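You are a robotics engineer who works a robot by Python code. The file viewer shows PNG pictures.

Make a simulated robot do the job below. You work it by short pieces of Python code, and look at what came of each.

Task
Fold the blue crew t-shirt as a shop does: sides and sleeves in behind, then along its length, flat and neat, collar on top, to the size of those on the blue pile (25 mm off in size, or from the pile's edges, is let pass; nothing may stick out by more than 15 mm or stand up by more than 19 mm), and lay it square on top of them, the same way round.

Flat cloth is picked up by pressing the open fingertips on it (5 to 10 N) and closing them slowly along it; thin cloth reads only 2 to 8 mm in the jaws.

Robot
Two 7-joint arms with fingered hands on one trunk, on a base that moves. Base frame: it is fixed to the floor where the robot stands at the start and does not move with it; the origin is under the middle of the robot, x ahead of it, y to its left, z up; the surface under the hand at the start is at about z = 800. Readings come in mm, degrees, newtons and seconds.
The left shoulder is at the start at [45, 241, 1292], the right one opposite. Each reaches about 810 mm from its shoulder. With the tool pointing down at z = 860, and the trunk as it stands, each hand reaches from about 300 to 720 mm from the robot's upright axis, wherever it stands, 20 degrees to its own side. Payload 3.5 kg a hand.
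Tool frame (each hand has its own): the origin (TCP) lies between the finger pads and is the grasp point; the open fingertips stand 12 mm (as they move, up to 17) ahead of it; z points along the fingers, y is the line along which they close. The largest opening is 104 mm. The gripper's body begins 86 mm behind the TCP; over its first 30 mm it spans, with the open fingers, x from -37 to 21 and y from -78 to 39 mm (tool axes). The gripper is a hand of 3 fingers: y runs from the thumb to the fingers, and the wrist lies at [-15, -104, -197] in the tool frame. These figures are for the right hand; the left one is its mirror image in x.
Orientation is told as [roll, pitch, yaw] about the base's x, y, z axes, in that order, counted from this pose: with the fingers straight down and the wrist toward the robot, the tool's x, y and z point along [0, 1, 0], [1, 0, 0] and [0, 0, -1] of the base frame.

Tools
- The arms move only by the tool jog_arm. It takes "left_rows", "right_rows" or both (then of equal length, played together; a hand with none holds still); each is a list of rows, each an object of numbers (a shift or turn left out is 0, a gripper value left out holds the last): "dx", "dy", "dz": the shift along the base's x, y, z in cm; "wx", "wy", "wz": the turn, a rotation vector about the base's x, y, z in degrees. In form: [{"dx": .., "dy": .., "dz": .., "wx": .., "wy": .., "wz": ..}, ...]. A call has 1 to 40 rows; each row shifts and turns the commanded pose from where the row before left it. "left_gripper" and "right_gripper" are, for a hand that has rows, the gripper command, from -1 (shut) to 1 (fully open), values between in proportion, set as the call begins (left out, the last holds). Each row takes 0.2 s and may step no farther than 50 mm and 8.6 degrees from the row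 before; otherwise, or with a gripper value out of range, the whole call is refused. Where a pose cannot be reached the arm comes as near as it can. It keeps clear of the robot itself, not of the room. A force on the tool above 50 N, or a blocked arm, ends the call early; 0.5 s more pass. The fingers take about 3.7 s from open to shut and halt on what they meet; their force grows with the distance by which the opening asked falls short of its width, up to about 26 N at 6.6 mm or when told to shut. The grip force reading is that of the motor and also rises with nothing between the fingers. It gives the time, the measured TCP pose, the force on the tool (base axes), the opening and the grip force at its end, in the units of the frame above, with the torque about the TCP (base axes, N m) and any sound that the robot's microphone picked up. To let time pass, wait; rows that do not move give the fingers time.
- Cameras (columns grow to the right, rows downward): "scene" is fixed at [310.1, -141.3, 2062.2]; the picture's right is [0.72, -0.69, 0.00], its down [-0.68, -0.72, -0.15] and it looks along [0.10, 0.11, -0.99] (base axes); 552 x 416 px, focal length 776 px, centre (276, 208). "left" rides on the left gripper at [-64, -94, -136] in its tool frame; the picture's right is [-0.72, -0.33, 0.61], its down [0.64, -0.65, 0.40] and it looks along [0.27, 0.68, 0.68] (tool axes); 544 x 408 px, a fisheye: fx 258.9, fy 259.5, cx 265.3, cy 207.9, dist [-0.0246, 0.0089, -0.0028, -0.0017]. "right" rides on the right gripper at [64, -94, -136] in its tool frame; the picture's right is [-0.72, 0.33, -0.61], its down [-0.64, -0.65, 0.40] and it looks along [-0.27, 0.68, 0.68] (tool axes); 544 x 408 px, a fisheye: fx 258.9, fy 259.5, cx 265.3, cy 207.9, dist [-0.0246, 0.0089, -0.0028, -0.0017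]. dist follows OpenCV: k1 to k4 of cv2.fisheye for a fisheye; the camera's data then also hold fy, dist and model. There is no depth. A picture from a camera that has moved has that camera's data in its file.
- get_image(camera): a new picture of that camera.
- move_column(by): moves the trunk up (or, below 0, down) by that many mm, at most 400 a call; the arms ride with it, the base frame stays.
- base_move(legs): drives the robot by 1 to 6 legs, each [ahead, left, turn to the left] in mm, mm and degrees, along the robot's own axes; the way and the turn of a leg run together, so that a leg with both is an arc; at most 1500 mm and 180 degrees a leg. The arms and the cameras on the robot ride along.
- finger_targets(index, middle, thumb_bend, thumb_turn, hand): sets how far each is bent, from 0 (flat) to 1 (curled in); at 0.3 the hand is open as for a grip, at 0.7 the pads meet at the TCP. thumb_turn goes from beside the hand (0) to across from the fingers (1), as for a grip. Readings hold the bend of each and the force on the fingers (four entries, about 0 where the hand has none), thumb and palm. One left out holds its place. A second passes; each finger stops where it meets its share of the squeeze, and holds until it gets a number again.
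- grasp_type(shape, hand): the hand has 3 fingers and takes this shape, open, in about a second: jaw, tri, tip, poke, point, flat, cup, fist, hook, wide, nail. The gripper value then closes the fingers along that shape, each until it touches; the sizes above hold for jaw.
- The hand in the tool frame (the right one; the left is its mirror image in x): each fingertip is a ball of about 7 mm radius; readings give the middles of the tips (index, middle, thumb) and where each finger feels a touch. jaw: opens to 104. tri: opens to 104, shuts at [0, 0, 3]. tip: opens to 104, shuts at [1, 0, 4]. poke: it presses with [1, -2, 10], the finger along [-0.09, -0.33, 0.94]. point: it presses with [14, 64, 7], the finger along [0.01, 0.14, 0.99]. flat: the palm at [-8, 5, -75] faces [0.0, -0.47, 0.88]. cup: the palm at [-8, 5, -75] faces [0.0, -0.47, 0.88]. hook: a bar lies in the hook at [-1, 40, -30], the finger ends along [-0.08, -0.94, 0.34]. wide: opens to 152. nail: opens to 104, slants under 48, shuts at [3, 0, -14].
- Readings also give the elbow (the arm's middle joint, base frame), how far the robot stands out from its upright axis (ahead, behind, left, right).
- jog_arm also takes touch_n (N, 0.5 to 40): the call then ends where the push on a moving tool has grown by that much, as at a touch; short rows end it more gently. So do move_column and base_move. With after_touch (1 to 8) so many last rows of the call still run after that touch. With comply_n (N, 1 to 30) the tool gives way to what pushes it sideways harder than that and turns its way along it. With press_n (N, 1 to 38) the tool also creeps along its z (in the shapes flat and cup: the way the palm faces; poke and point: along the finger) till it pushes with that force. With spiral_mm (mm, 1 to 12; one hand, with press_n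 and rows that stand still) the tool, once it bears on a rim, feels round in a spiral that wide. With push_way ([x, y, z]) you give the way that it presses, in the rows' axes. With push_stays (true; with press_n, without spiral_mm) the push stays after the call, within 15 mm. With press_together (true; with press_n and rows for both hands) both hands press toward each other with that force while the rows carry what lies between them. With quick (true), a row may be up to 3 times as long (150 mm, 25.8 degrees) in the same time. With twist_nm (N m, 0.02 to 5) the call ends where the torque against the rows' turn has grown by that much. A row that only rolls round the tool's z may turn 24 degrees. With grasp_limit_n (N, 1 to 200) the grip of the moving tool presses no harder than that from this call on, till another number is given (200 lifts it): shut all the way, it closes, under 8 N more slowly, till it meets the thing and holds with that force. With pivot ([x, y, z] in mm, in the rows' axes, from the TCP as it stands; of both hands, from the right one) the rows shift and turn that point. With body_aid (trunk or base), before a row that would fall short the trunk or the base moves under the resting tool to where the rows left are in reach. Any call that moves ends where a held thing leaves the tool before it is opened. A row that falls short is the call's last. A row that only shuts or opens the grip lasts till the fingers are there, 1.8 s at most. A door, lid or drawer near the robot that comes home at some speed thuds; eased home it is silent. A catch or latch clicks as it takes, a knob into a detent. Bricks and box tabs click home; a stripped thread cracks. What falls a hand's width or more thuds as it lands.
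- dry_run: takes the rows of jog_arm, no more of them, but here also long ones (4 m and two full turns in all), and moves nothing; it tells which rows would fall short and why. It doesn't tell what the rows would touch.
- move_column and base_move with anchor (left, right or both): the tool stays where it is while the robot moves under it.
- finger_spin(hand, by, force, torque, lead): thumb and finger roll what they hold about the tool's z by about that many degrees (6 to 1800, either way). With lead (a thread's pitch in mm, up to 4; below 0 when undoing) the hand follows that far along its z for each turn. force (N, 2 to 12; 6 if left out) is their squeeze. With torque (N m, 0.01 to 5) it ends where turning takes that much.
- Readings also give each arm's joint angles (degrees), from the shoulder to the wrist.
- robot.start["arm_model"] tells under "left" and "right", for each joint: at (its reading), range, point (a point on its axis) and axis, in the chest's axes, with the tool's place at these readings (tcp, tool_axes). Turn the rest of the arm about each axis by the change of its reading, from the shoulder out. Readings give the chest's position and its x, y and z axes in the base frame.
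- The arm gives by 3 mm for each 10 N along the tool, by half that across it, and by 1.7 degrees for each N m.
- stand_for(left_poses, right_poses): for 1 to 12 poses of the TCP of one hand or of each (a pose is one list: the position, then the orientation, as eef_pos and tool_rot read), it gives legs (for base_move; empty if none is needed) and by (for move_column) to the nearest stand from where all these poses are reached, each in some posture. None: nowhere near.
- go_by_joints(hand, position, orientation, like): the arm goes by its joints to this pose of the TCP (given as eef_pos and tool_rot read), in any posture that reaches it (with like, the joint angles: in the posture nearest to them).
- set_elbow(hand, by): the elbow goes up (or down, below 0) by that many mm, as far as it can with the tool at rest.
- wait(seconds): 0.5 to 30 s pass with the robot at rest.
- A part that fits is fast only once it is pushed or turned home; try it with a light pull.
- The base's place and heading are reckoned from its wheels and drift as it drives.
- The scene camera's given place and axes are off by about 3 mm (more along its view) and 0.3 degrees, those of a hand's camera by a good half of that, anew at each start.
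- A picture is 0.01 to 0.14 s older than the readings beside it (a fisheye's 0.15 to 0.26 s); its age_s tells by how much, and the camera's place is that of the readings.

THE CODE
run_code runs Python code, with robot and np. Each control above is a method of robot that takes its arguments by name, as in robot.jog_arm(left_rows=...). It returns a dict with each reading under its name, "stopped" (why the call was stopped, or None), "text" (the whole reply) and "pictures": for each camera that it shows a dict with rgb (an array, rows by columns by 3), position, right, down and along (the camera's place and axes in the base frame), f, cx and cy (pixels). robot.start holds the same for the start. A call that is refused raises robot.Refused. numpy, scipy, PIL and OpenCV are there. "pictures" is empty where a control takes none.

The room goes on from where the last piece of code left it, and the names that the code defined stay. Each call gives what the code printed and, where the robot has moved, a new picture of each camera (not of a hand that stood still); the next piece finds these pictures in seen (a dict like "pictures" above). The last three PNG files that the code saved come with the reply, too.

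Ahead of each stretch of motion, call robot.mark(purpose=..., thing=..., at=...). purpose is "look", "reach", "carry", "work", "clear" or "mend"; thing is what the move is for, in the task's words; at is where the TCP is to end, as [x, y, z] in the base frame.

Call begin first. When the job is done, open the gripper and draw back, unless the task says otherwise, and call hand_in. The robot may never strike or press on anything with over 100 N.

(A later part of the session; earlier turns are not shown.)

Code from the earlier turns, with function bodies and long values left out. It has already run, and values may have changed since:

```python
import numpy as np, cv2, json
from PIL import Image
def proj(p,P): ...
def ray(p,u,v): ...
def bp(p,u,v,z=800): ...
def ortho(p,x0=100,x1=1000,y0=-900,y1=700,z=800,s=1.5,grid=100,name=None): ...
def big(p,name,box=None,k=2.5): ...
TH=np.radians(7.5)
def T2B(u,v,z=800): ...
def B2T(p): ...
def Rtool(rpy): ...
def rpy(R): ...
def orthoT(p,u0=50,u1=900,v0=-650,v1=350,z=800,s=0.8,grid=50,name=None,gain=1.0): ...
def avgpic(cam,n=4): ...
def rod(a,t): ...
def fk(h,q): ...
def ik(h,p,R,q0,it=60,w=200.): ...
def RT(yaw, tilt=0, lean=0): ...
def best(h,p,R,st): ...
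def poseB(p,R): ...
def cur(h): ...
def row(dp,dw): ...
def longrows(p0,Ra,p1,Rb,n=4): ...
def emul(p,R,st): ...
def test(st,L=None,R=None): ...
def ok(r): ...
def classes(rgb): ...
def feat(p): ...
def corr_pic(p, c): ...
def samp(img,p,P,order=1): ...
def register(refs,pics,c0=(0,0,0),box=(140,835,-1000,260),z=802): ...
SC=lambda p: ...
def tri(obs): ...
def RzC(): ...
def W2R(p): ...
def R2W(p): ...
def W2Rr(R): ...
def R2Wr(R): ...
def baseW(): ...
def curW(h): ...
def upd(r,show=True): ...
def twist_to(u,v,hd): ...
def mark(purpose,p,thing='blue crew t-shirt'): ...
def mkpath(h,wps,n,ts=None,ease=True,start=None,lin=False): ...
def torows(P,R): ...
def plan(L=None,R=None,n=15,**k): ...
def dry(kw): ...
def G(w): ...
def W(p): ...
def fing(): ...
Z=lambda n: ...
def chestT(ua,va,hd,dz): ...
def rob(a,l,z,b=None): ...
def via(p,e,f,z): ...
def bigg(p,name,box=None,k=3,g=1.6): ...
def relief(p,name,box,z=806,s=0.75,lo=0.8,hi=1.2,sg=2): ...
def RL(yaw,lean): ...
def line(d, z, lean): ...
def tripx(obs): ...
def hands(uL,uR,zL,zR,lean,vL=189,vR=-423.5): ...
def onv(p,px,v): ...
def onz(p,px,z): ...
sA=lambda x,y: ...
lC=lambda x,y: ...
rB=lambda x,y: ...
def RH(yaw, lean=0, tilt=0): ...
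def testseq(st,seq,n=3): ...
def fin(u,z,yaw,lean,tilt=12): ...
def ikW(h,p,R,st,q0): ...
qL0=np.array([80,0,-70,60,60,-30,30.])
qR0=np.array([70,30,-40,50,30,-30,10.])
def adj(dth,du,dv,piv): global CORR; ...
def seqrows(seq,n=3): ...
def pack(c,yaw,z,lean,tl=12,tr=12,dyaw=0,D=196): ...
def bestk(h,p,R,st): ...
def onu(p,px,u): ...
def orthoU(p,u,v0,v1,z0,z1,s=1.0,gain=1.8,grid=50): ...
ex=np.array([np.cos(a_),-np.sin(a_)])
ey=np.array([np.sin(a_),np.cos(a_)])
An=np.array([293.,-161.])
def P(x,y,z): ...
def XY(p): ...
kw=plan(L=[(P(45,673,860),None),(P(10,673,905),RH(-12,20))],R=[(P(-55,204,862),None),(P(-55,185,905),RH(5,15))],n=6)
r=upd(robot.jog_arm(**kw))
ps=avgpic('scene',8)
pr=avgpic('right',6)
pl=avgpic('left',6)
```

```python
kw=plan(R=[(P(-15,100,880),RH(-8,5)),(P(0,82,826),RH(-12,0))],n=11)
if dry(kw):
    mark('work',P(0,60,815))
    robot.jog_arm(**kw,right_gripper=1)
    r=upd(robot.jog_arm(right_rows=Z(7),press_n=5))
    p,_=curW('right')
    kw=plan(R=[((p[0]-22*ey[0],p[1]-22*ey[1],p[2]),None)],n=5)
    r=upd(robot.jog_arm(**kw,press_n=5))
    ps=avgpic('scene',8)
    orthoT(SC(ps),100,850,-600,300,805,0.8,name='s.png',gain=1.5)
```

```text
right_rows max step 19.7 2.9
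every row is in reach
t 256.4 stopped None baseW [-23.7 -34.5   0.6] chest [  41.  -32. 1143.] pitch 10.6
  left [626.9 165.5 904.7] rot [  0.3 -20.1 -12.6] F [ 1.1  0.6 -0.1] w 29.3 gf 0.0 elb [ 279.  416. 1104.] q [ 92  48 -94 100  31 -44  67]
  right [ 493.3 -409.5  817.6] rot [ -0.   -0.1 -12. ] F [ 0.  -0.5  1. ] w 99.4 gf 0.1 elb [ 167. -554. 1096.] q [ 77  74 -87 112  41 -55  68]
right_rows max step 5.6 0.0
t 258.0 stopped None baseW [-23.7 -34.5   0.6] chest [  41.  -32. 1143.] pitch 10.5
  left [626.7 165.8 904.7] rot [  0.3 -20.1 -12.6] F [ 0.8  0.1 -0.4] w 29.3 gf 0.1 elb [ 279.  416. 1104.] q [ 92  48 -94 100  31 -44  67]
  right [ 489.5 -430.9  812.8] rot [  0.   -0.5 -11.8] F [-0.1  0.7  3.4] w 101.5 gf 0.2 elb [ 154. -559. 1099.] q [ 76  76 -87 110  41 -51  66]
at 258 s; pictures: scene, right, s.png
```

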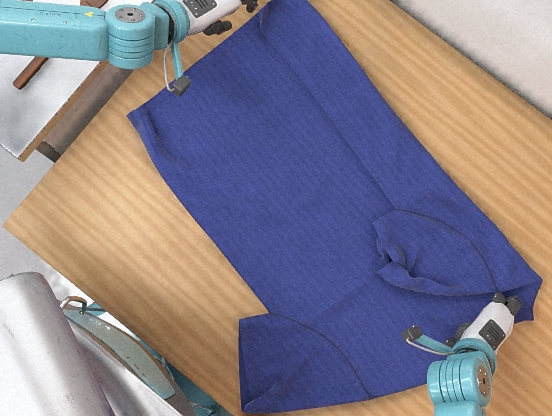

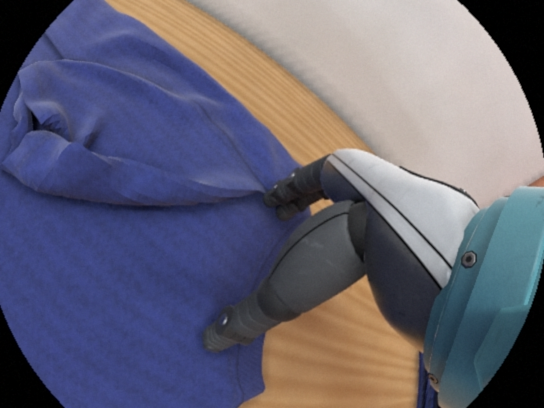

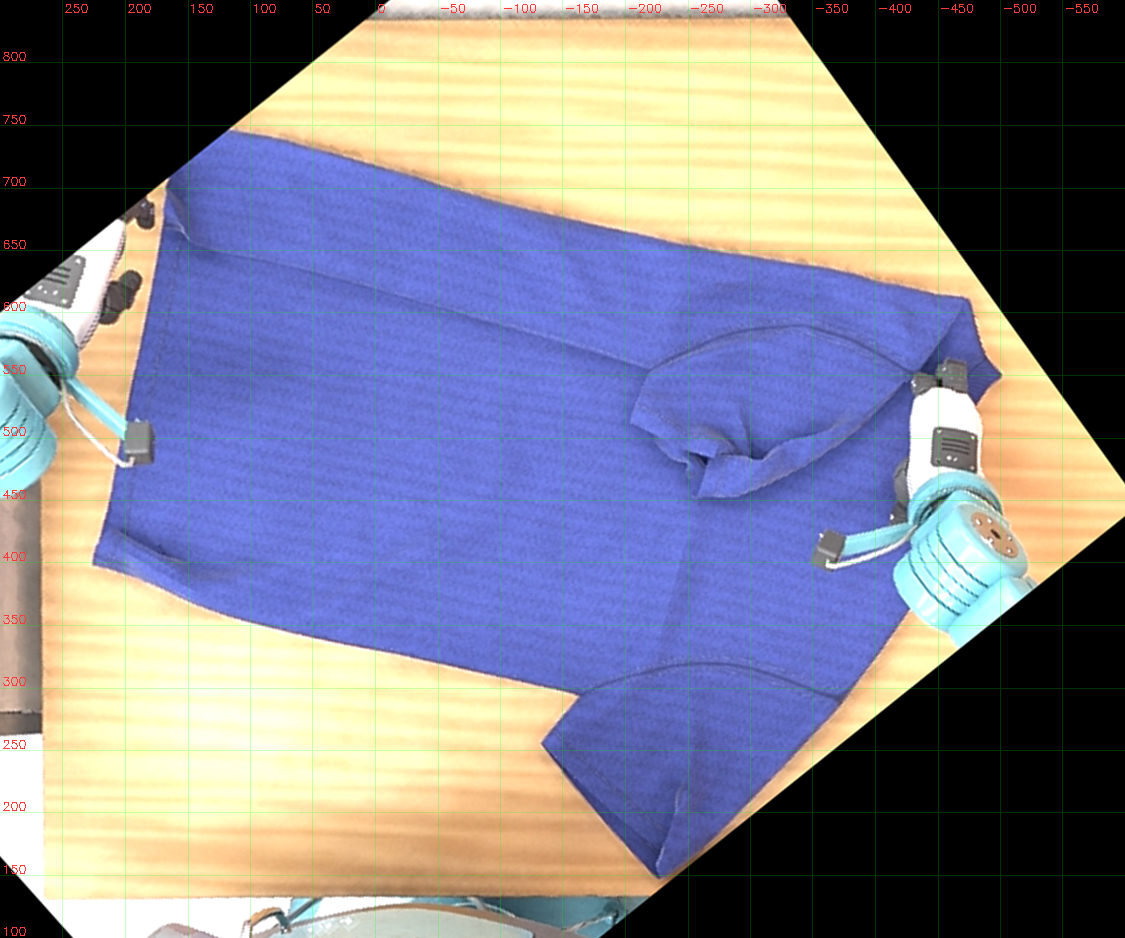

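```python
p,_=curW('right')
kw=plan(R=[((p[0]-11*ey[0],p[1]-11*ey[1],p[2]),None)],n=3)
r=upd(robot.jog_arm(**kw,press_n=5))
p,_=curW('right')
mark('reach',(500,-245,825))
kw=plan(R=[((p[0],p[1],845),None),((500,-350,885),RH(5,3)),((500,-255,880),RH(15,5))],n=12)
if dry(kw):
    r=upd(robot.jog_arm(**kw,right_gripper=G(6)))
    ps=avgpic('scene',8);pr=avgpic('right',5)
    orthoT(SC(ps),100,850,-600,300,805,0.8,name='s.png',gain=1.5)
    bigg(pr,'r.png',(40,130,340,400),4,1.6)
    fing()
```

```text
right_rows max step 3.7 0.0
t 259.1 stopped None baseW [-23.7 -34.5   0.6] chest [  41.  -32. 1143.] pitch 10.5
  left [626.6 165.8 904.7] rot [  0.3 -20.1 -12.6] F [1. 0. 0.] w 29.3 gf 0.1 elb [ 279.  416. 1104.] q [ 92  48 -94 100  31 -44  67]
  right [ 487.2 -441.1  812.4] rot [  0.   -0.5 -11.8] F [0.4 1.4 4.4] w 101.5 gf 0.1 elb [ 149. -561. 1101.] q [ 76  77 -87 110  42 -50  64]
right_rows max step 27.9 3.8
every row is in reach
t 262.5 stopped None baseW [-23.7 -34.5   0.6] chest [  42.  -32. 1142.] pitch 10.6
  left [626.9 165.5 904.7] rot [  0.3 -20.1 -12.6] F [ 1.2  0.6 -0.1] w 29.3 gf 0.0 elb [ 279.  416. 1104.] q [ 92  48 -94 100  31 -44  67]
  right [ 499.1 -256.4  877. ] rot [-0.1 -4.6 14.6] F [ 0.1 -0.2  0.6] w 4.8 gf 0.0 elb [ 222. -526. 1090.] q [ 83  62 -84 122  45 -59  55]
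  left tips [[-6.0, 21.5, 5.0], [10.8, 22.0, 4.4], [-0.2, -22.8, 3.1]] ff [0.0, 0.0, 0.0, 0.0, 0.0, 0.1] {'left_touch': [None, None, [-4.1, -42.6, 12.0]]}
  right tips [[6.2, 10.1, 3.7], [-11.4, 10.0, 3.3], [0.0, -10.9, 3.2]] ff [0.0, 0.0, 0.0, 0.1, 0.0, 0.1] {}
at 263 s; pictures: scene, right, s.png, r.png
```

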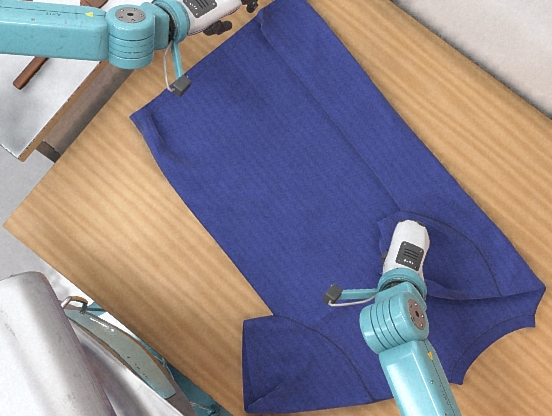

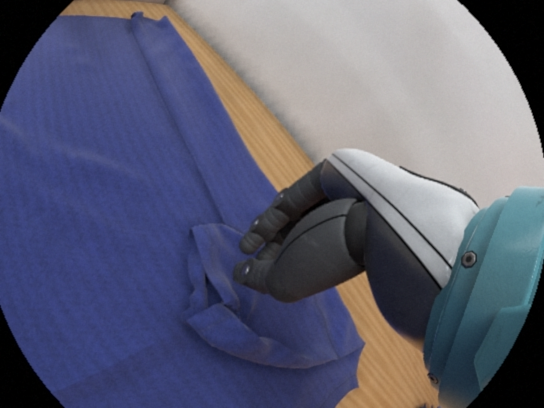

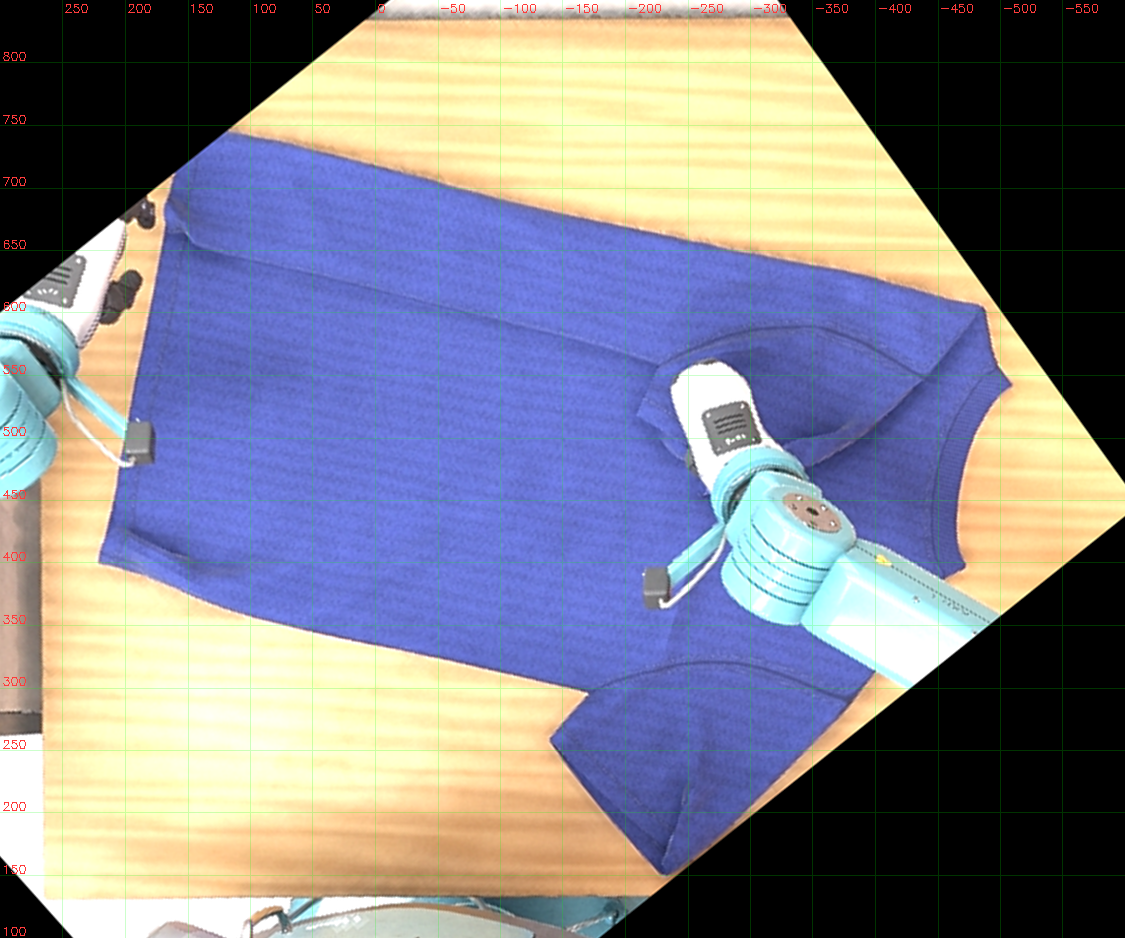

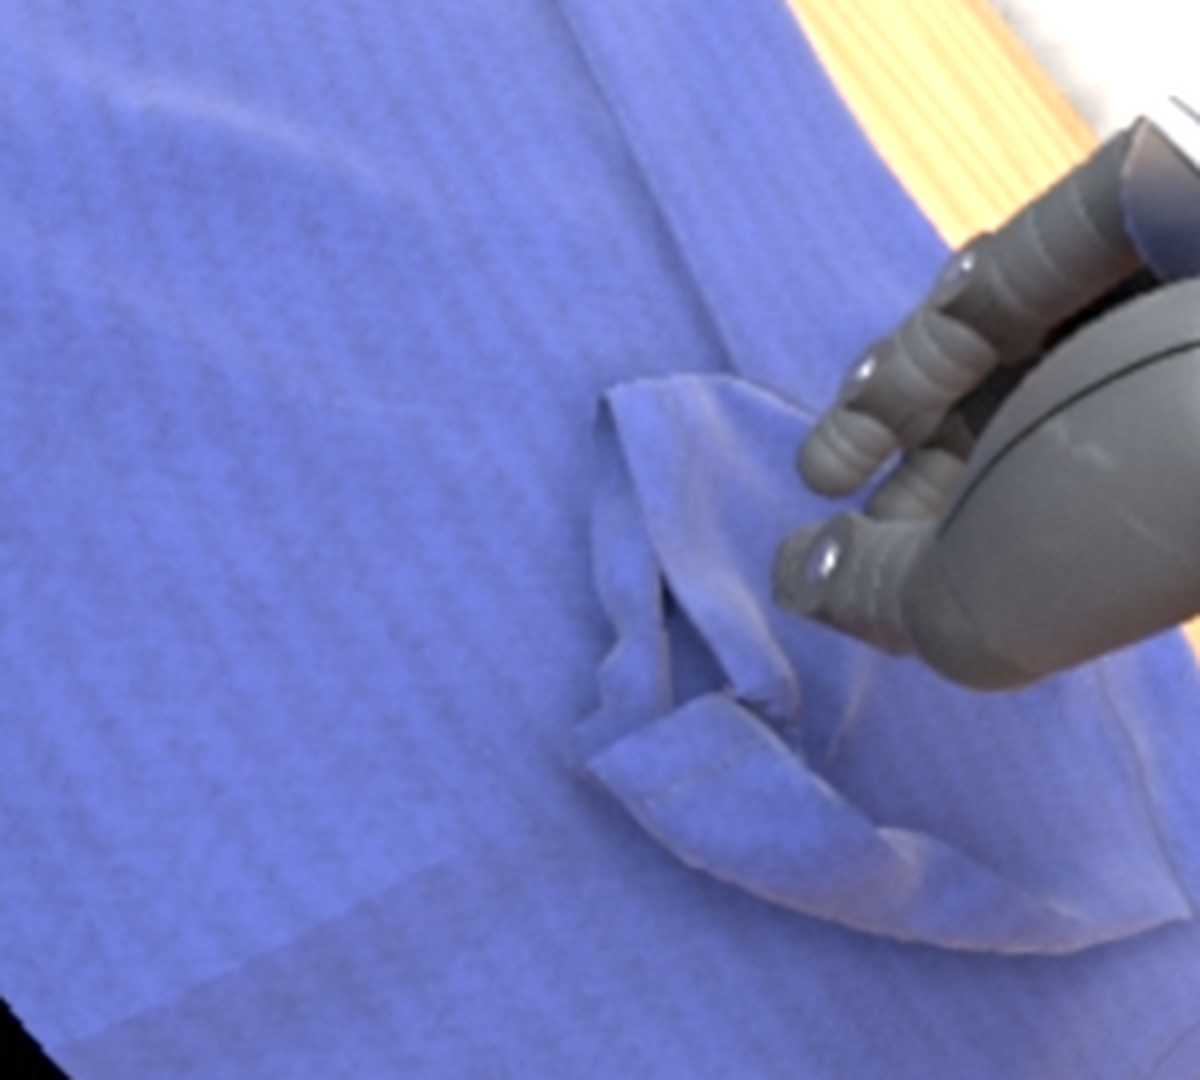

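```python
for nm,px,z in [('tip',(187,321),819),('foldtop',(221,303),828),('zvalley',(238,310),812),('underarm',(192,228),812),('topline1',(215,347),812),('topline2',(280,365),808),('seam',(337,358),808),('bump',(262,338),822)]:
    print(nm,onz(W(pr),px,z))
```

```text
tip [ 454. -264.  819.]
foldtop [ 483. -272.  828.]
zvalley [ 500. -293.  812.]
underarm [ 521. -211.  812.]
topline1 [ 458. -297.  812.]
topline2 [ 491. -366.  808.]
seam [ 552. -441.  808.]
bump [ 492. -324.  822.]
at 263 s; pictures: none, as the robot has not moved
```

```python
kw=plan(R=[((512,-278,838),RH(15,0)),((508,-283,820),RH(15,0)),((475,-291,819),None),((442,-299,819),None),((430,-302,832),None),((420,-310,880),None)],n=18,ts=[0,0.2,0.32,0.55,0.78,0.87,1])
if dry(kw):
    mark('work',(442,-299,819))
    r=upd(robot.jog_arm(**kw))
    ps=avgpic('scene',8);pr=avgpic('right',5)
    orthoT(SC(ps),100,850,-600,300,805,0.8,name='s.png',gain=1.5)
    bigg(pr,'r.png',(60,100,360,370),4,1.6)
```

```text
right_rows max step 20.0 1.4
every row is in reach
t 266.5 stopped None baseW [-23.7 -34.5   0.6] chest [  42.  -32. 1142.] pitch 10.6
  left [626.8 165.6 904.7] rot [  0.3 -20.1 -12.6] F [1.  0.5 0. ] w 29.3 gf 0.0 elb [ 279.  416. 1104.] q [ 92  48 -94 100  31 -44  67]
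  right [ 420.  -309.5  880.5] rot [ 0.  -0.2 15.1] F [ 0.  -0.5  0.3] w 5.0 gf 0.1 elb [ 143. -563. 1111.] q [ 79  79 -81 134  51 -57  50]
at 267 s; pictures: scene, right, s.png, r.png
```

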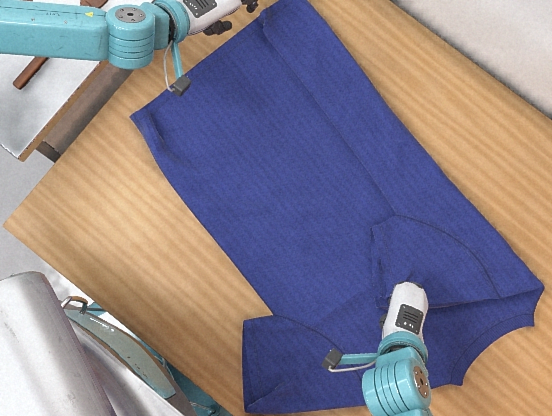

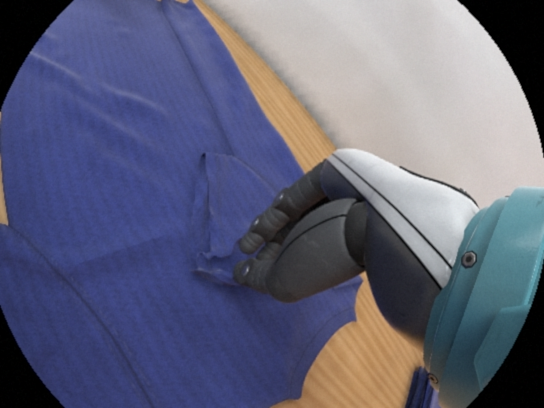

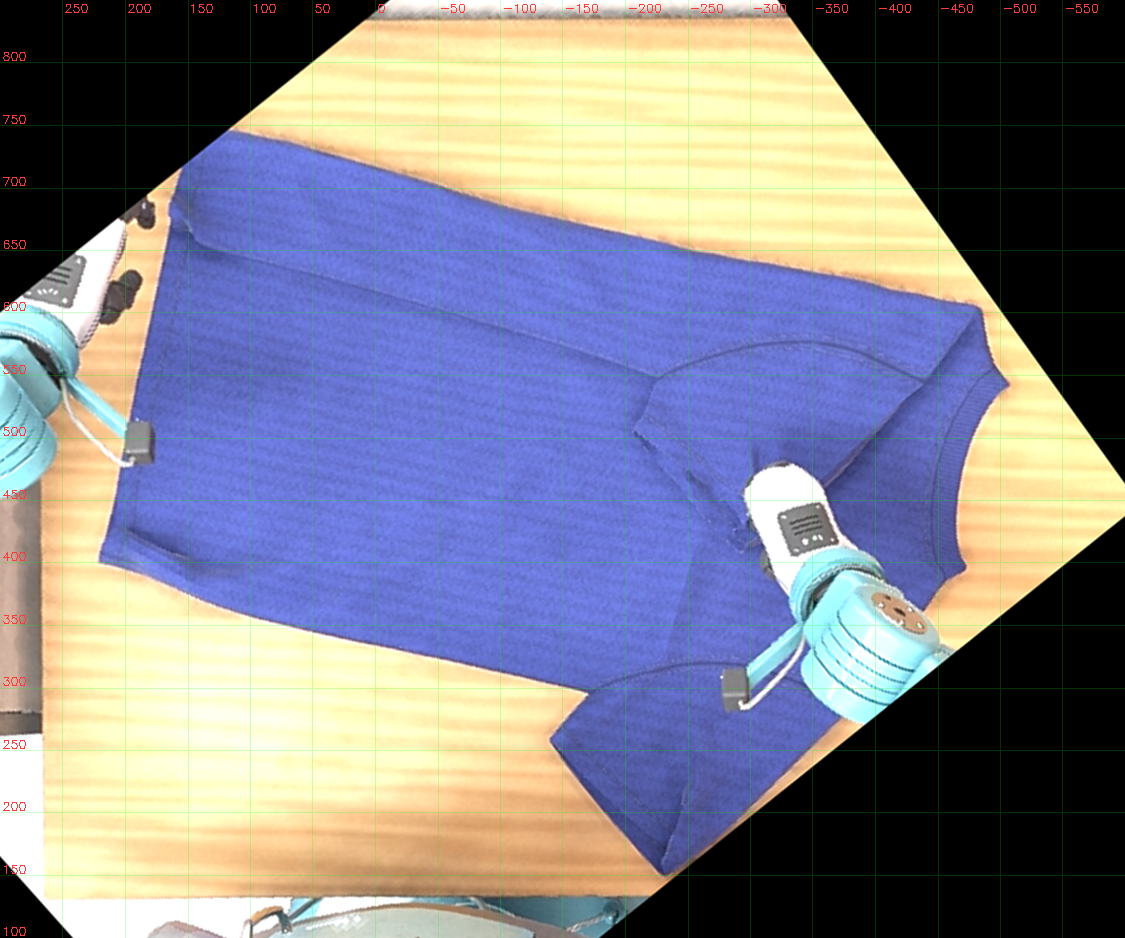

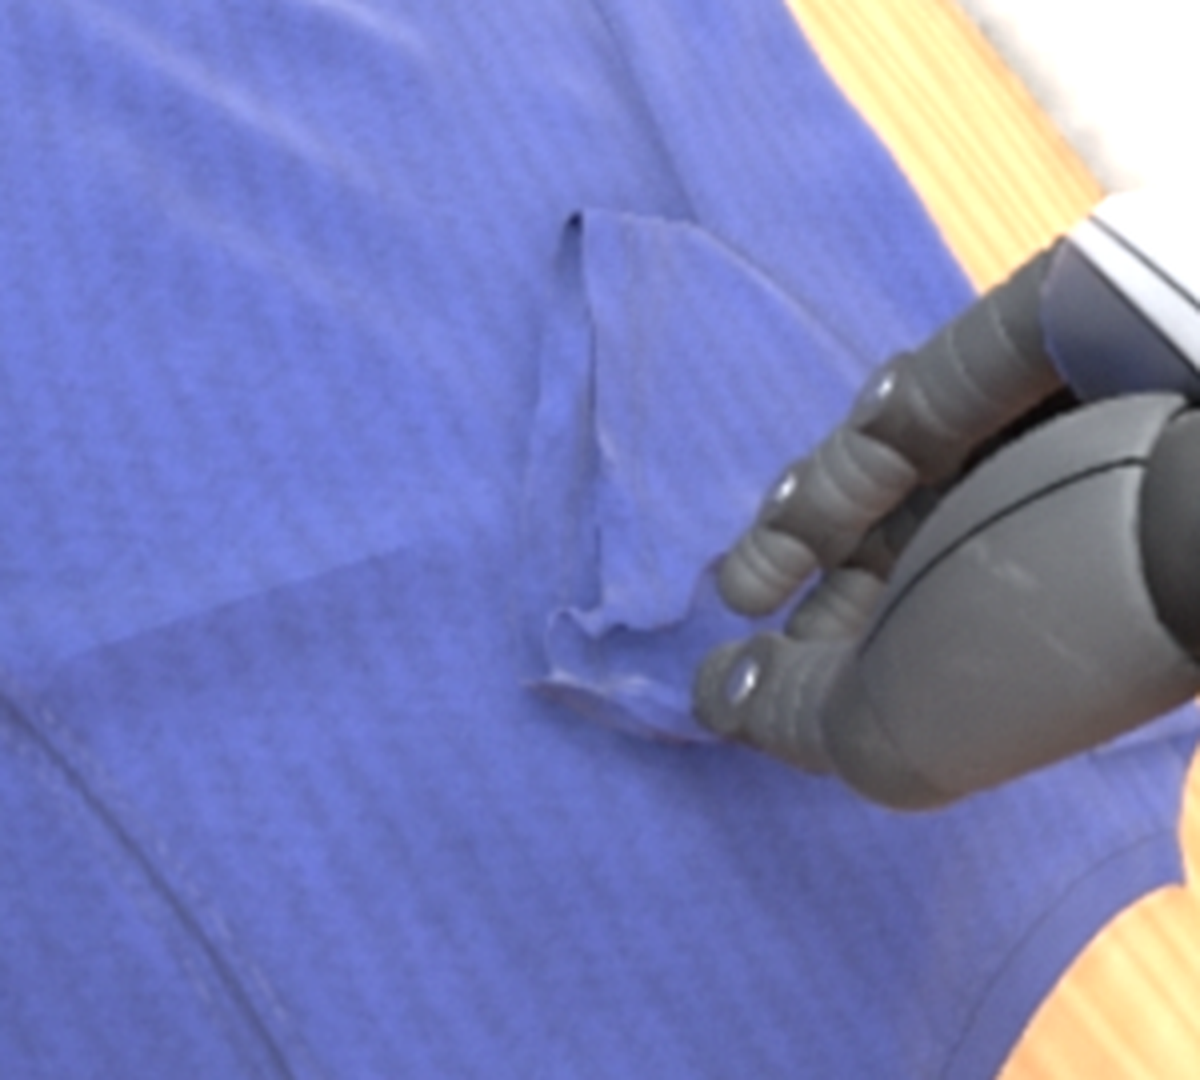

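```python
orthoT(SC(ps),120,320,-400,-100,802,0.3,grid=20,name='s.png',gain=2.0)
orthoT(SC(ps),330,500,60,260,802,0.22,grid=20,name='s2.png',gain=1.8)
```

```text
at 267 s; pictures: s.png, s2.png
```

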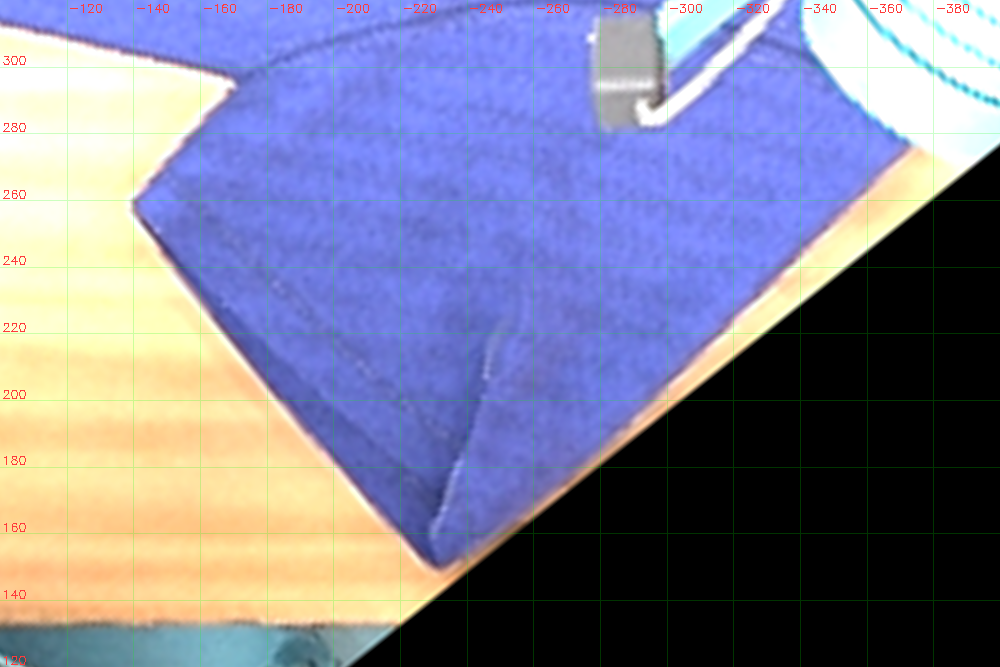

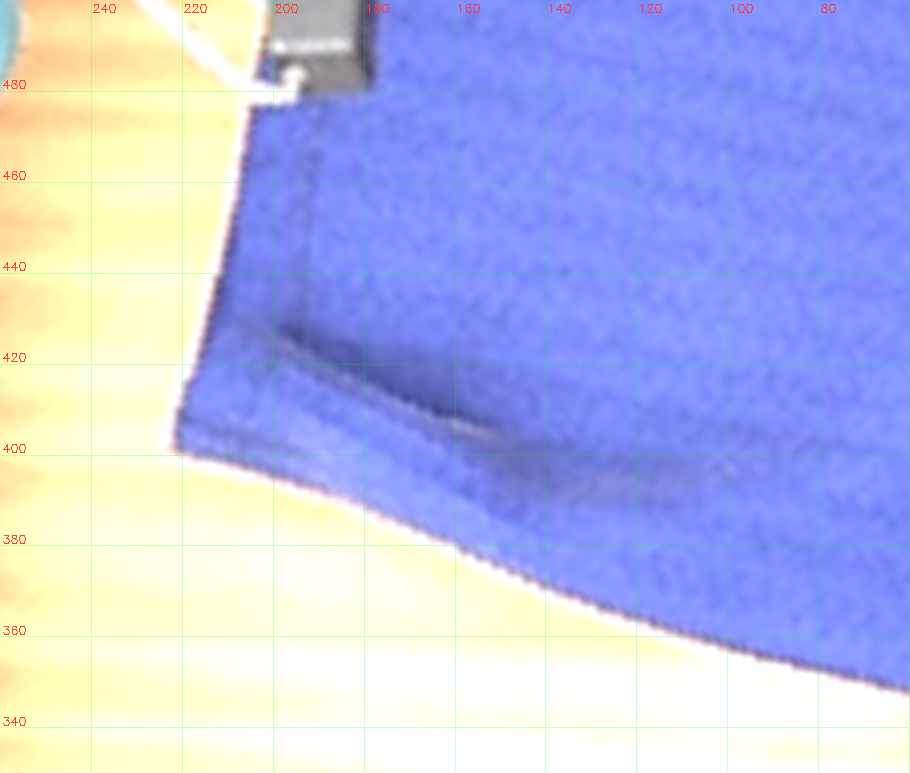

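```python
for ub,vb,hd,dz in [(-100,-35,0,-150),(-150,-35,0,-150),(-200,-35,0,-150),(-100,-35,0,0),(-150,-35,0,0),(-100,50,-12,-150),(-60,100,-12,-150),(-60,120,0,-150),(-100,120,0,-150),(-100,150,-12,-150)]:
    st=(ub,vb,hd,dz)
    s1=[bestk('right',(178,-236,815),RH(y,l),st) for y,l in [(-12,0),(-12,-10),(-30,-5),(10,-5)]]
    s2=[bestk('right',(570,-325,832),RH(-12,l),st) for l in (-25,-10,0,15,30)]
    s3=[bestk('left',(420,195,815),RH(-12,0),st)]+[bestk('left',(575,165,832),RH(-12,l),st) for l in (-25,-10,0,15)]
    print(st,s1,s2,s3)
```

```text
(-100, -35, 0, -150) [72, 60, 53, 71] [0, 0, 0, 0, 0] [0, 3, 0, 0, 0]
(-150, -35, 0, -150) [45, 28, 27, 38] [34, 0, 0, 0, 0] [0, 41, 0, 0, 0]
(-200, -35, 0, -150) [12, 0, 0, 3] [70, 31, 5, 0, 0] [0, 77, 38, 13, 0]
(-100, -35, 0, 0) [0, 0, 0, 0] [64, 29, 5, 0, 0] [0, 70, 37, 12, 0]
(-150, -35, 0, 0) [0, 0, 0, 0] [96, 66, 46, 23, 17] [0, 101, 76, 60, 31]
(-100, 50, -12, -150) [49, 28, 37, 28] [44, 2, 0, 0, 0] [0, 0, 0, 0, 0]
(-60, 100, -12, -150) [56, 40, 57, 31] [25, 0, 0, 0, 0] [0, 0, 0, 0, 0]
(-60, 120, 0, -150) [55, 48, 68, 32] [0, 0, 0, 0, 0] [0, 0, 0, 0, 0]
(-100, 120, 0, -150) [45, 32, 52, 20] [25, 0, 0, 0, 0] [0, 23, 0, 0, 0]
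(-100, 150, -12, -150) [15, 0, 16, 0] [64, 26, 0, 0, 0] [0, 0, 0, 0, 0]
at 267 s; pictures: none, as the robot has not moved
```

```python
st=(-235,-35,0.6,-150)
seq=[[((417,197,815),RH(-16,0)),((178,-234,815),RH(-8,0))],[((440,192,860),RH(-14,0)),((260,-250,915),RH(-12,0))],[((485,182,890),RH(-12,0)),((375,-277,1000),RH(-12,0))]]
t=testseq(st,seq);print(t)
if t.startswith('every'):
    mark('reach',(178,-234,815))
    r=upd(robot.base_move(legs=[twist_to(-235,-35,0.6)]))
    ps=avgpic('scene',4);pr=avgpic('right',4);pl=avgpic('left',4)
    orthoT(W(pr),100,400,-450,-50,802,0.4,grid=20,name='r.png',gain=1.4)
    orthoT(W(pl),300,560,-20,300,802,0.35,grid=20,name='l.png',gain=1.3)
```

```text
every row is in reach
t 268.4 stopped None baseW [-231.7  -34.6    0.4] chest [-166.  -31. 1142.] pitch 10.6
  left [417.6 170.5 905.1] rot [  0.3 -20.1 -12.2] F [1.1 0.6 0. ] w 29.3 gf 0.1 elb [  68.  419. 1104.] q [ 92  48 -94 100  31 -44  67]
  right [ 214.5 -306.5  880.9] rot [ 0.1  0.  15.5] F [ 0.5 -0.4  0.1] w 5.0 gf 0.1 elb [ -61. -561. 1111.] q [ 79  79 -80 134  51 -58  50]
at 268 s; pictures: scene, right, left, r.png, l.png
```

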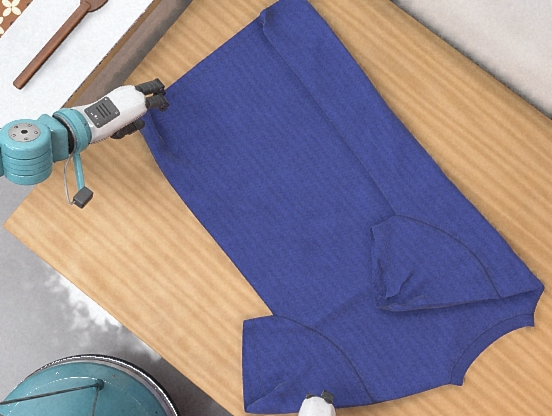

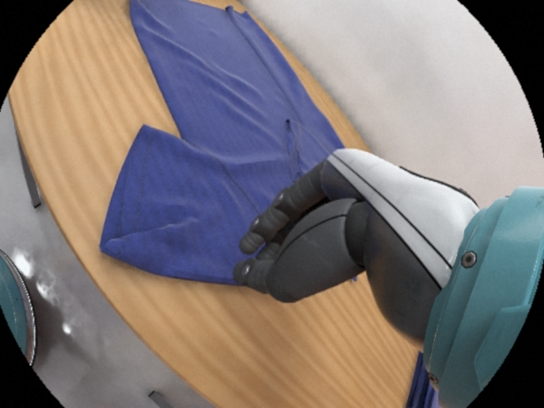

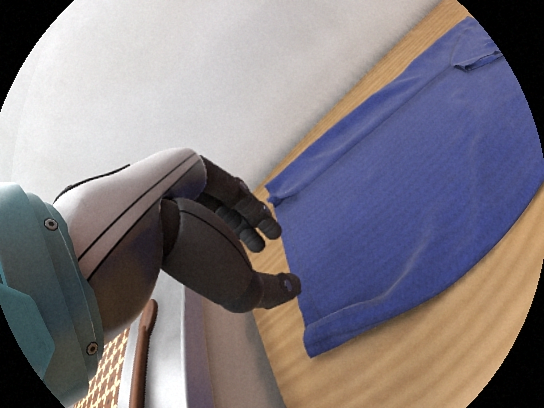

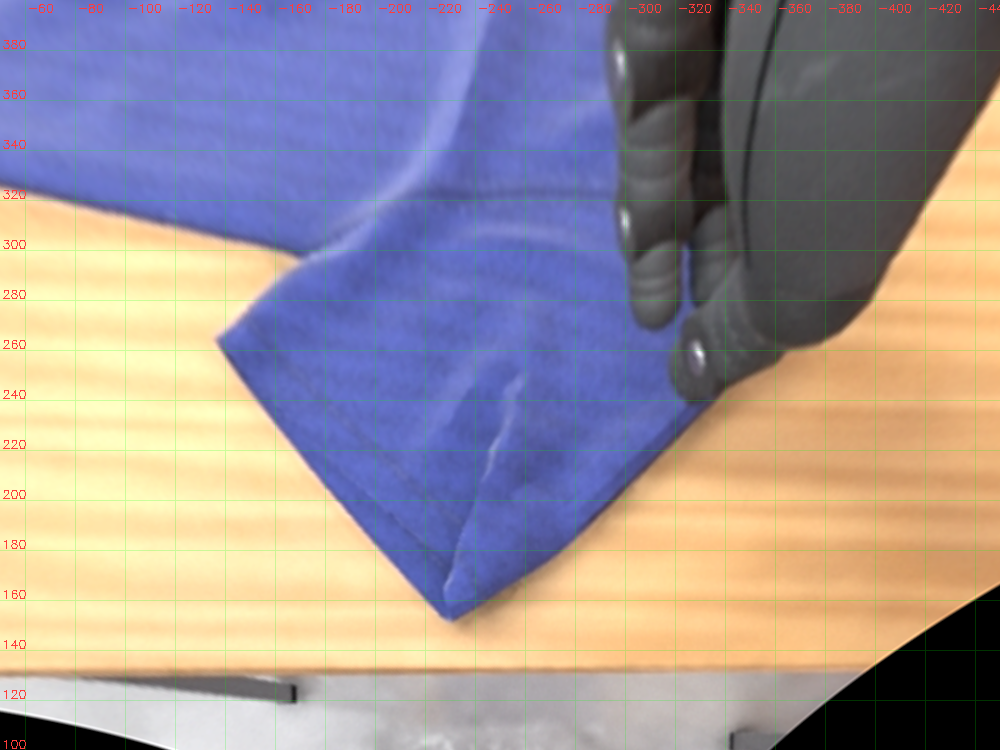

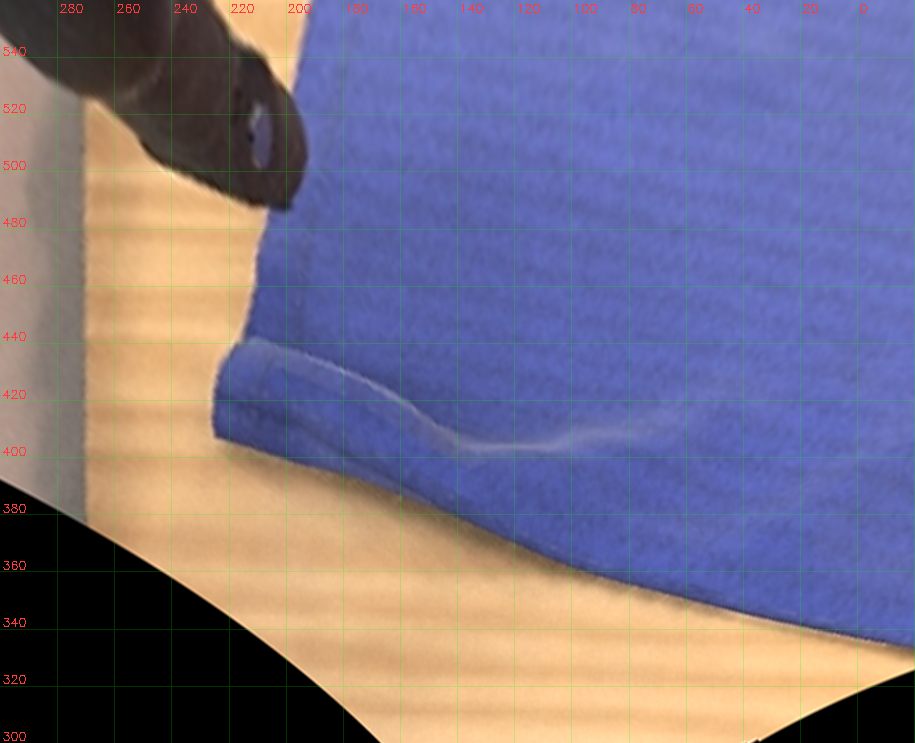

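```python
kw=plan(L=[((419,197,860),RH(-17,4)),((419,199,822),RH(-18,0))],R=[((184,-242,858),RH(-5,0)),((180,-233,822),RH(-8,0))],n=8,ts=[0,0.62,1])
if dry(kw):
    robot.jog_arm(**kw,left_gripper=G(31),right_gripper=G(33))
    r=upd(robot.jog_arm(left_rows=Z(8),right_rows=Z(8),press_n=7))
    r=upd(robot.jog_arm(left_rows=Z(9),right_rows=Z(9),press_n=7,left_gripper=-1,right_gripper=-1))
```

```text
left_rows max step 15.3 4.3
right_rows max step 21.5 5.3
every row is in reach
t 272.7 stopped None baseW [-232.2  -34.6    0.4] chest [-167.  -31. 1143.] pitch 10.6
  left [419.1 199.  812.1] rot [  0.3  -0.5 -18.1] F [-0.4  1.4  7. ] w 32.6 gf 0.2 elb [  97.  382. 1100.] q [  93   39 -104   76   69  -37   32]
  right [ 179.9 -232.9  812.9] rot [ 0.1 -0.4 -8. ] F [ 1.1 -0.2  6.7] w 33.8 gf 0.1 elb [  15. -506. 1033.] q [ 66  57 -86 139  22 -89  92]
t 276.7 stopped None baseW [-232.2  -34.6    0.4] chest [-167.  -31. 1143.] pitch 10.6
  left [419.9 197.9 813.3] rot [  0.1  -0.4 -18.1] F [ 0.4 -0.7  6.8] w 0.0 gf 25.6 elb [  97.  381. 1100.] q [  93   39 -103   76   69  -37   31]
  right [ 180.1 -232.3  812.5] rot [ 0.1 -0.2 -8. ] F [ 0.5 -0.5  6.6] w 0.0 gf 25.5 elb [  16. -506. 1033.] q [ 66  56 -86 139  22 -89  92]
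at 277 s; pictures: scene, right, left
```

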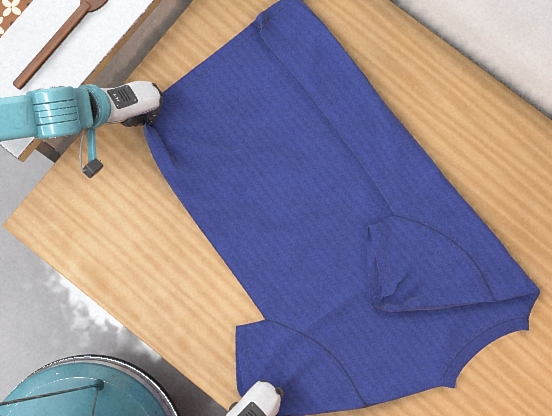

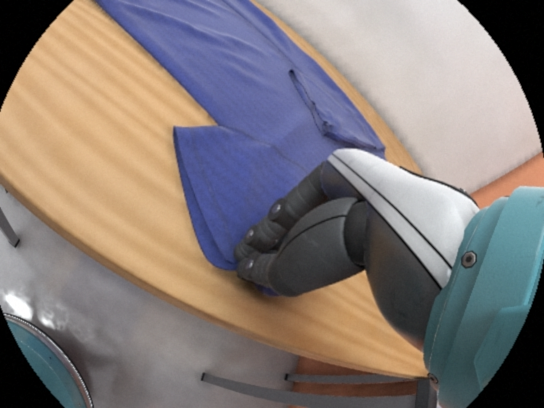

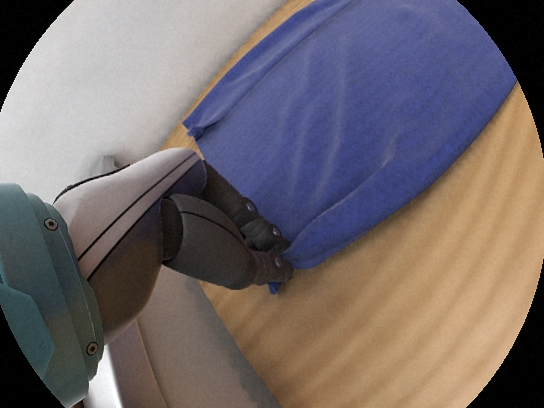

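```python
ps=avgpic('scene',8)
def orthoS(p,name,x0=-420,x1=220,y0=-60,y1=760,z=805,s=0.75,gain=1.5,grid=50):
    xs=np.arange(x1,x0,-s);ys=np.arange(y1,y0,-s)
    Xs,Ys=np.meshgrid(xs,ys,indexing='ij')
    U=An[0]+(Xs+248)*ex[0]+(Ys-283)*ey[0];V=An[1]+(Xs+248)*ex[1]+(Ys-283)*ey[1]
    X=U*np.cos(TH)-V*np.sin(TH);Y=U*np.sin(TH)+V*np.cos(TH)
    uv=proj(p,np.stack([X,Y,np.full_like(X,z)],-1)).astype(np.float32)
    rgb=np.clip(p['rgb'].astype(float)*gain,0,255).astype(np.uint8)
    im=cv2.remap(rgb,uv[...,0]-0.5,uv[...,1]-0.5,cv2.INTER_CUBIC);raw=im.copy();ov=im.copy()
    for x in range(int(np.ceil(x0/grid)*grid),int(x1),grid):
        r_=int(round((x1-x)/s));cv2.line(ov,(0,r_),(im.shape[1],r_),(0,255,0),1)
    for y in range(int(np.ceil(y0/grid)*grid),int(y1),grid):
        c=int(round((y1-y)/s));cv2.line(ov,(c,0),(c,im.shape[0]),(0,255,0),1)
    im=cv2.addWeighted(im,0.8,ov,0.2,0)
    for x in range(int(np.ceil(x0/grid)*grid),int(x1),grid): cv2.putText(im,str(x),(2,int((x1-x)/s)-2),0,0.4,(255,60,60),1)
    for y in range(int(np.ceil(y0/grid)*grid),int(y1),grid): cv2.putText(im,str(y),(int((y1-y)/s)+2,12),0,0.4,(255,60,60),1)
    if name: Image.fromarray(im).save(name)
    m=(raw[...,2].astype(int)-raw[...,0])>20
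    return xs,ys,m
def edges(p,yl=range(40,700,60),**k):
    xs,ys,m=orthoS(p,None,**k)
    for y in yl:
        c=np.argmin(abs(ys-y));w=xs[m[:,c]]
        if len(w): print(y,(round(w.min()),round(w.max())),end='; ')
    print()
orthoS(SC(ps),'s.png');edges(SC(ps))
print(XY(curW('left')[0]),XY(curW('right')[0]))
```

```text
40 (-152, 114); 100 (-268, 114); 160 (-321, 117); 220 (-360, 116); 280 (-315, 117); 340 (-252, 120); 400 (-250, 120); 460 (-247, 123); 520 (-244, 128); 580 (-238, 130); 640 (-222, 129); 
[-199.8  660.6] [-343.3  189.5]
at 277 s; pictures: s.png
```

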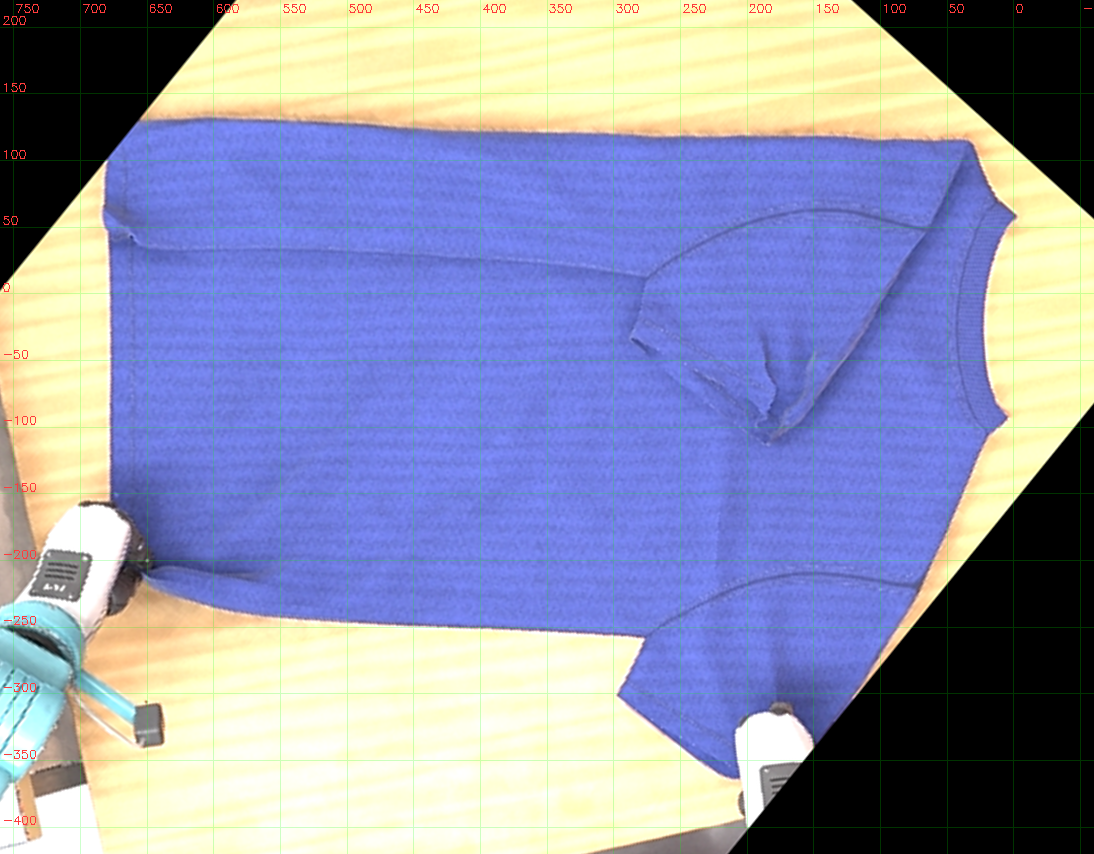

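```python
def bk(h,p,R,st):
    qs=[qL0,qR0,np.array([110,0,-90,80,70,-70,60.]),np.array([60,20,-30,70,20,-50,10.]),np.array([100,0,-106,100,80,-105,165.]),np.array([90,50,-100,80,70,-40,0.])]
    return min(round(ikW(h,p,R,st,q)[1]) for q in qs)
for st in [(-30,-35,0,-150),(0,-35,0,-150),(0,-35,15,-150),(0,-35,25,-150),(0,-35,35,-150),(0,-80,25,-150),(-30,0,25,-150)]:
    a=[bk('right',P(35,190,835),RH(-12,l),st) for l in (-30,-15)]+[bk('left',P(-80,660,832),RH(-12,l),st) for l in (-30,-15)]
    b=[bk('left',P(-112,660,815),RH(y,0),st) for y in (76,60)]+[bk('right',P(102,660,815),RH(y,0),st) for y in (76,60)]
    print(st,a,b)
print('final pinch')
for D in (0,60,120,180,240):
    for st in [(-25,-325,0,-150),(10,-325,0,-150),(10,-325,15,-150),(10,-325,30,-150)]:
        b=[bk('left',P(-122,70+D,818),RH(y,0),st) for y in (76,60)]+[bk('right',P(86,70+D,818),RH(y,0),st) for y in (76,60)]
        print(D,st,b,end=' | ')
    print()
```

```text
(-30, -35, 0, -150) [0, 0, 0, 0] [0, 0, 114, 92]
(0, -35, 0, -150) [0, 0, 0, 0] [0, 0, 103, 72]
(0, -35, 15, -150) [0, 0, 0, 0] [0, 0, 43, 27]
(0, -35, 25, -150) [0, 0, 0, 0] [0, 0, 7, 0]
(0, -35, 35, -150) [0, 0, 33, 0] [13, 0, 0, 0]
(0, -80, 25, -150) [0, 0, 0, 0] [0, 0, 25, 6]
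(-30, 0, 25, -150) [0, 0, 20, 0] [1, 0, 18, 0]
final pinch
0 (-25, -325, 0, -150) [3, 0, 0, 0] | 0 (10, -325, 0, -150) [20, 0, 0, 0] | 0 (10, -325, 15, -150) [55, 44, 0, 0] | 0 (10, -325, 30, -150) [102, 92, 0, 0] | 
60 (-25, -325, 0, -150) [6, 0, 0, 0] | 60 (10, -325, 0, -150) [25, 0, 0, 0] | 60 (10, -325, 15, -150) [20, 9, 0, 0] | 60 (10, -325, 30, -150) [68, 52, 0, 0] | 
120 (-25, -325, 0, -150) [5, 0, 0, 0] | 120 (10, -325, 0, -150) [24, 0, 0, 0] | 120 (10, -325, 15, -150) [0, 0, 0, 0] | 120 (10, -325, 30, -150) [35, 19, 0, 0] | 
180 (-25, -325, 0, -150) [0, 0, 4, 0] | 180 (10, -325, 0, -150) [16, 0, 0, 0] | 180 (10, -325, 15, -150) [0, 0, 0, 0] | 180 (10, -325, 30, -150) [3, 0, 0, 0] | 
240 (-25, -325, 0, -150) [0, 0, 33, 12] | 240 (10, -325, 0, -150) [2, 0, 5, 0] | 240 (10, -325, 15, -150) [0, 0, 0, 0] | 240 (10, -325, 30, -150) [0, 0, 0, 0] |
at 277 s; pictures: none, as the robot has not moved
```

```python
Lw=[(P(-185,661,838),RH(-16,0)),(P(-148,661,860),RH(-14,3)),(P(-125,661,848),RH(-13,5)),(P(-108,661,836),RH(-12,6))]
Rw=[(P(-262,190,905),RH(-10,0)),(P(-155,188,985),RH(-12,5)),(P(-65,186,912),RH(-12,10)),(P(5,185,845),RH(-12,12))]
for l,r_ in zip(Lw,Rw): print(np.round(l[0]),np.round(r_[0]),np.linalg.norm(np.array(l[0])-r_[0]).round())
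for ll,lr in [(8,15),(12,22),(15,28)]:
    kw=plan(L=Lw+[(P(-50,661,821),RH(-12,ll))],R=Rw+[(P(75,185,826),RH(-12,lr))],n=30,ts=[0,0.22,0.45,0.67,0.85,1])
    dry(kw)
```

```text
[434. 195. 838.] [ 260. -249.  905.] 482.0
[471. 187. 860.] [ 364. -274.  985.] 489.0
[493. 182. 848.] [ 451. -294.  912.] 483.0
[510. 179. 836.] [ 520. -310.  845.] 489.0
left_rows max step 16.4 0.6
right_rows max step 23.5 0.8
left hand would fall short: row 28, 29, 30 (row 28: the arm is stretched; short by 6.0 mm and 0.0 degrees; the last pose is in reach with the trunk moved by -150.0 mm; with body_aid the robot looks for a place from which the rows are in reach)
right hand would fall short: row 29, 30 (row 29: the arm is stretched; short by 14.0 mm and 1.0 degrees; the last pose is in reach with the trunk moved by -150.0 mm; with body_aid the robot looks for a place from which the rows are in reach)
left_rows max step 16.4 1.4
right_rows max step 23.5 2.4
left hand would fall short: row 29, 30 (row 29: the arm is stretched; short by 11.0 mm and 1.0 degrees; the last pose is in reach with the trunk moved by -100.0 mm; with body_aid the robot looks for a place from which the rows are in reach)
right hand would fall short: row 30 (row 30: the arm is stretched; short by 7.0 mm and 1.0 degrees; the last pose is in reach with the trunk moved by -100.0 mm; with body_aid the robot looks for a place from which the rows are in reach)
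left_rows max step 16.4 2.1
right_rows max step 23.5 3.8
left hand would fall short: row 29, 30 (row 29: the arm is stretched; short by 4.0 mm and 0.0 degrees; the last pose is in reach with the trunk moved by -100.0 mm; with body_aid the robot looks for a place from which the rows are in reach)
at 277 s; pictures: scene
```

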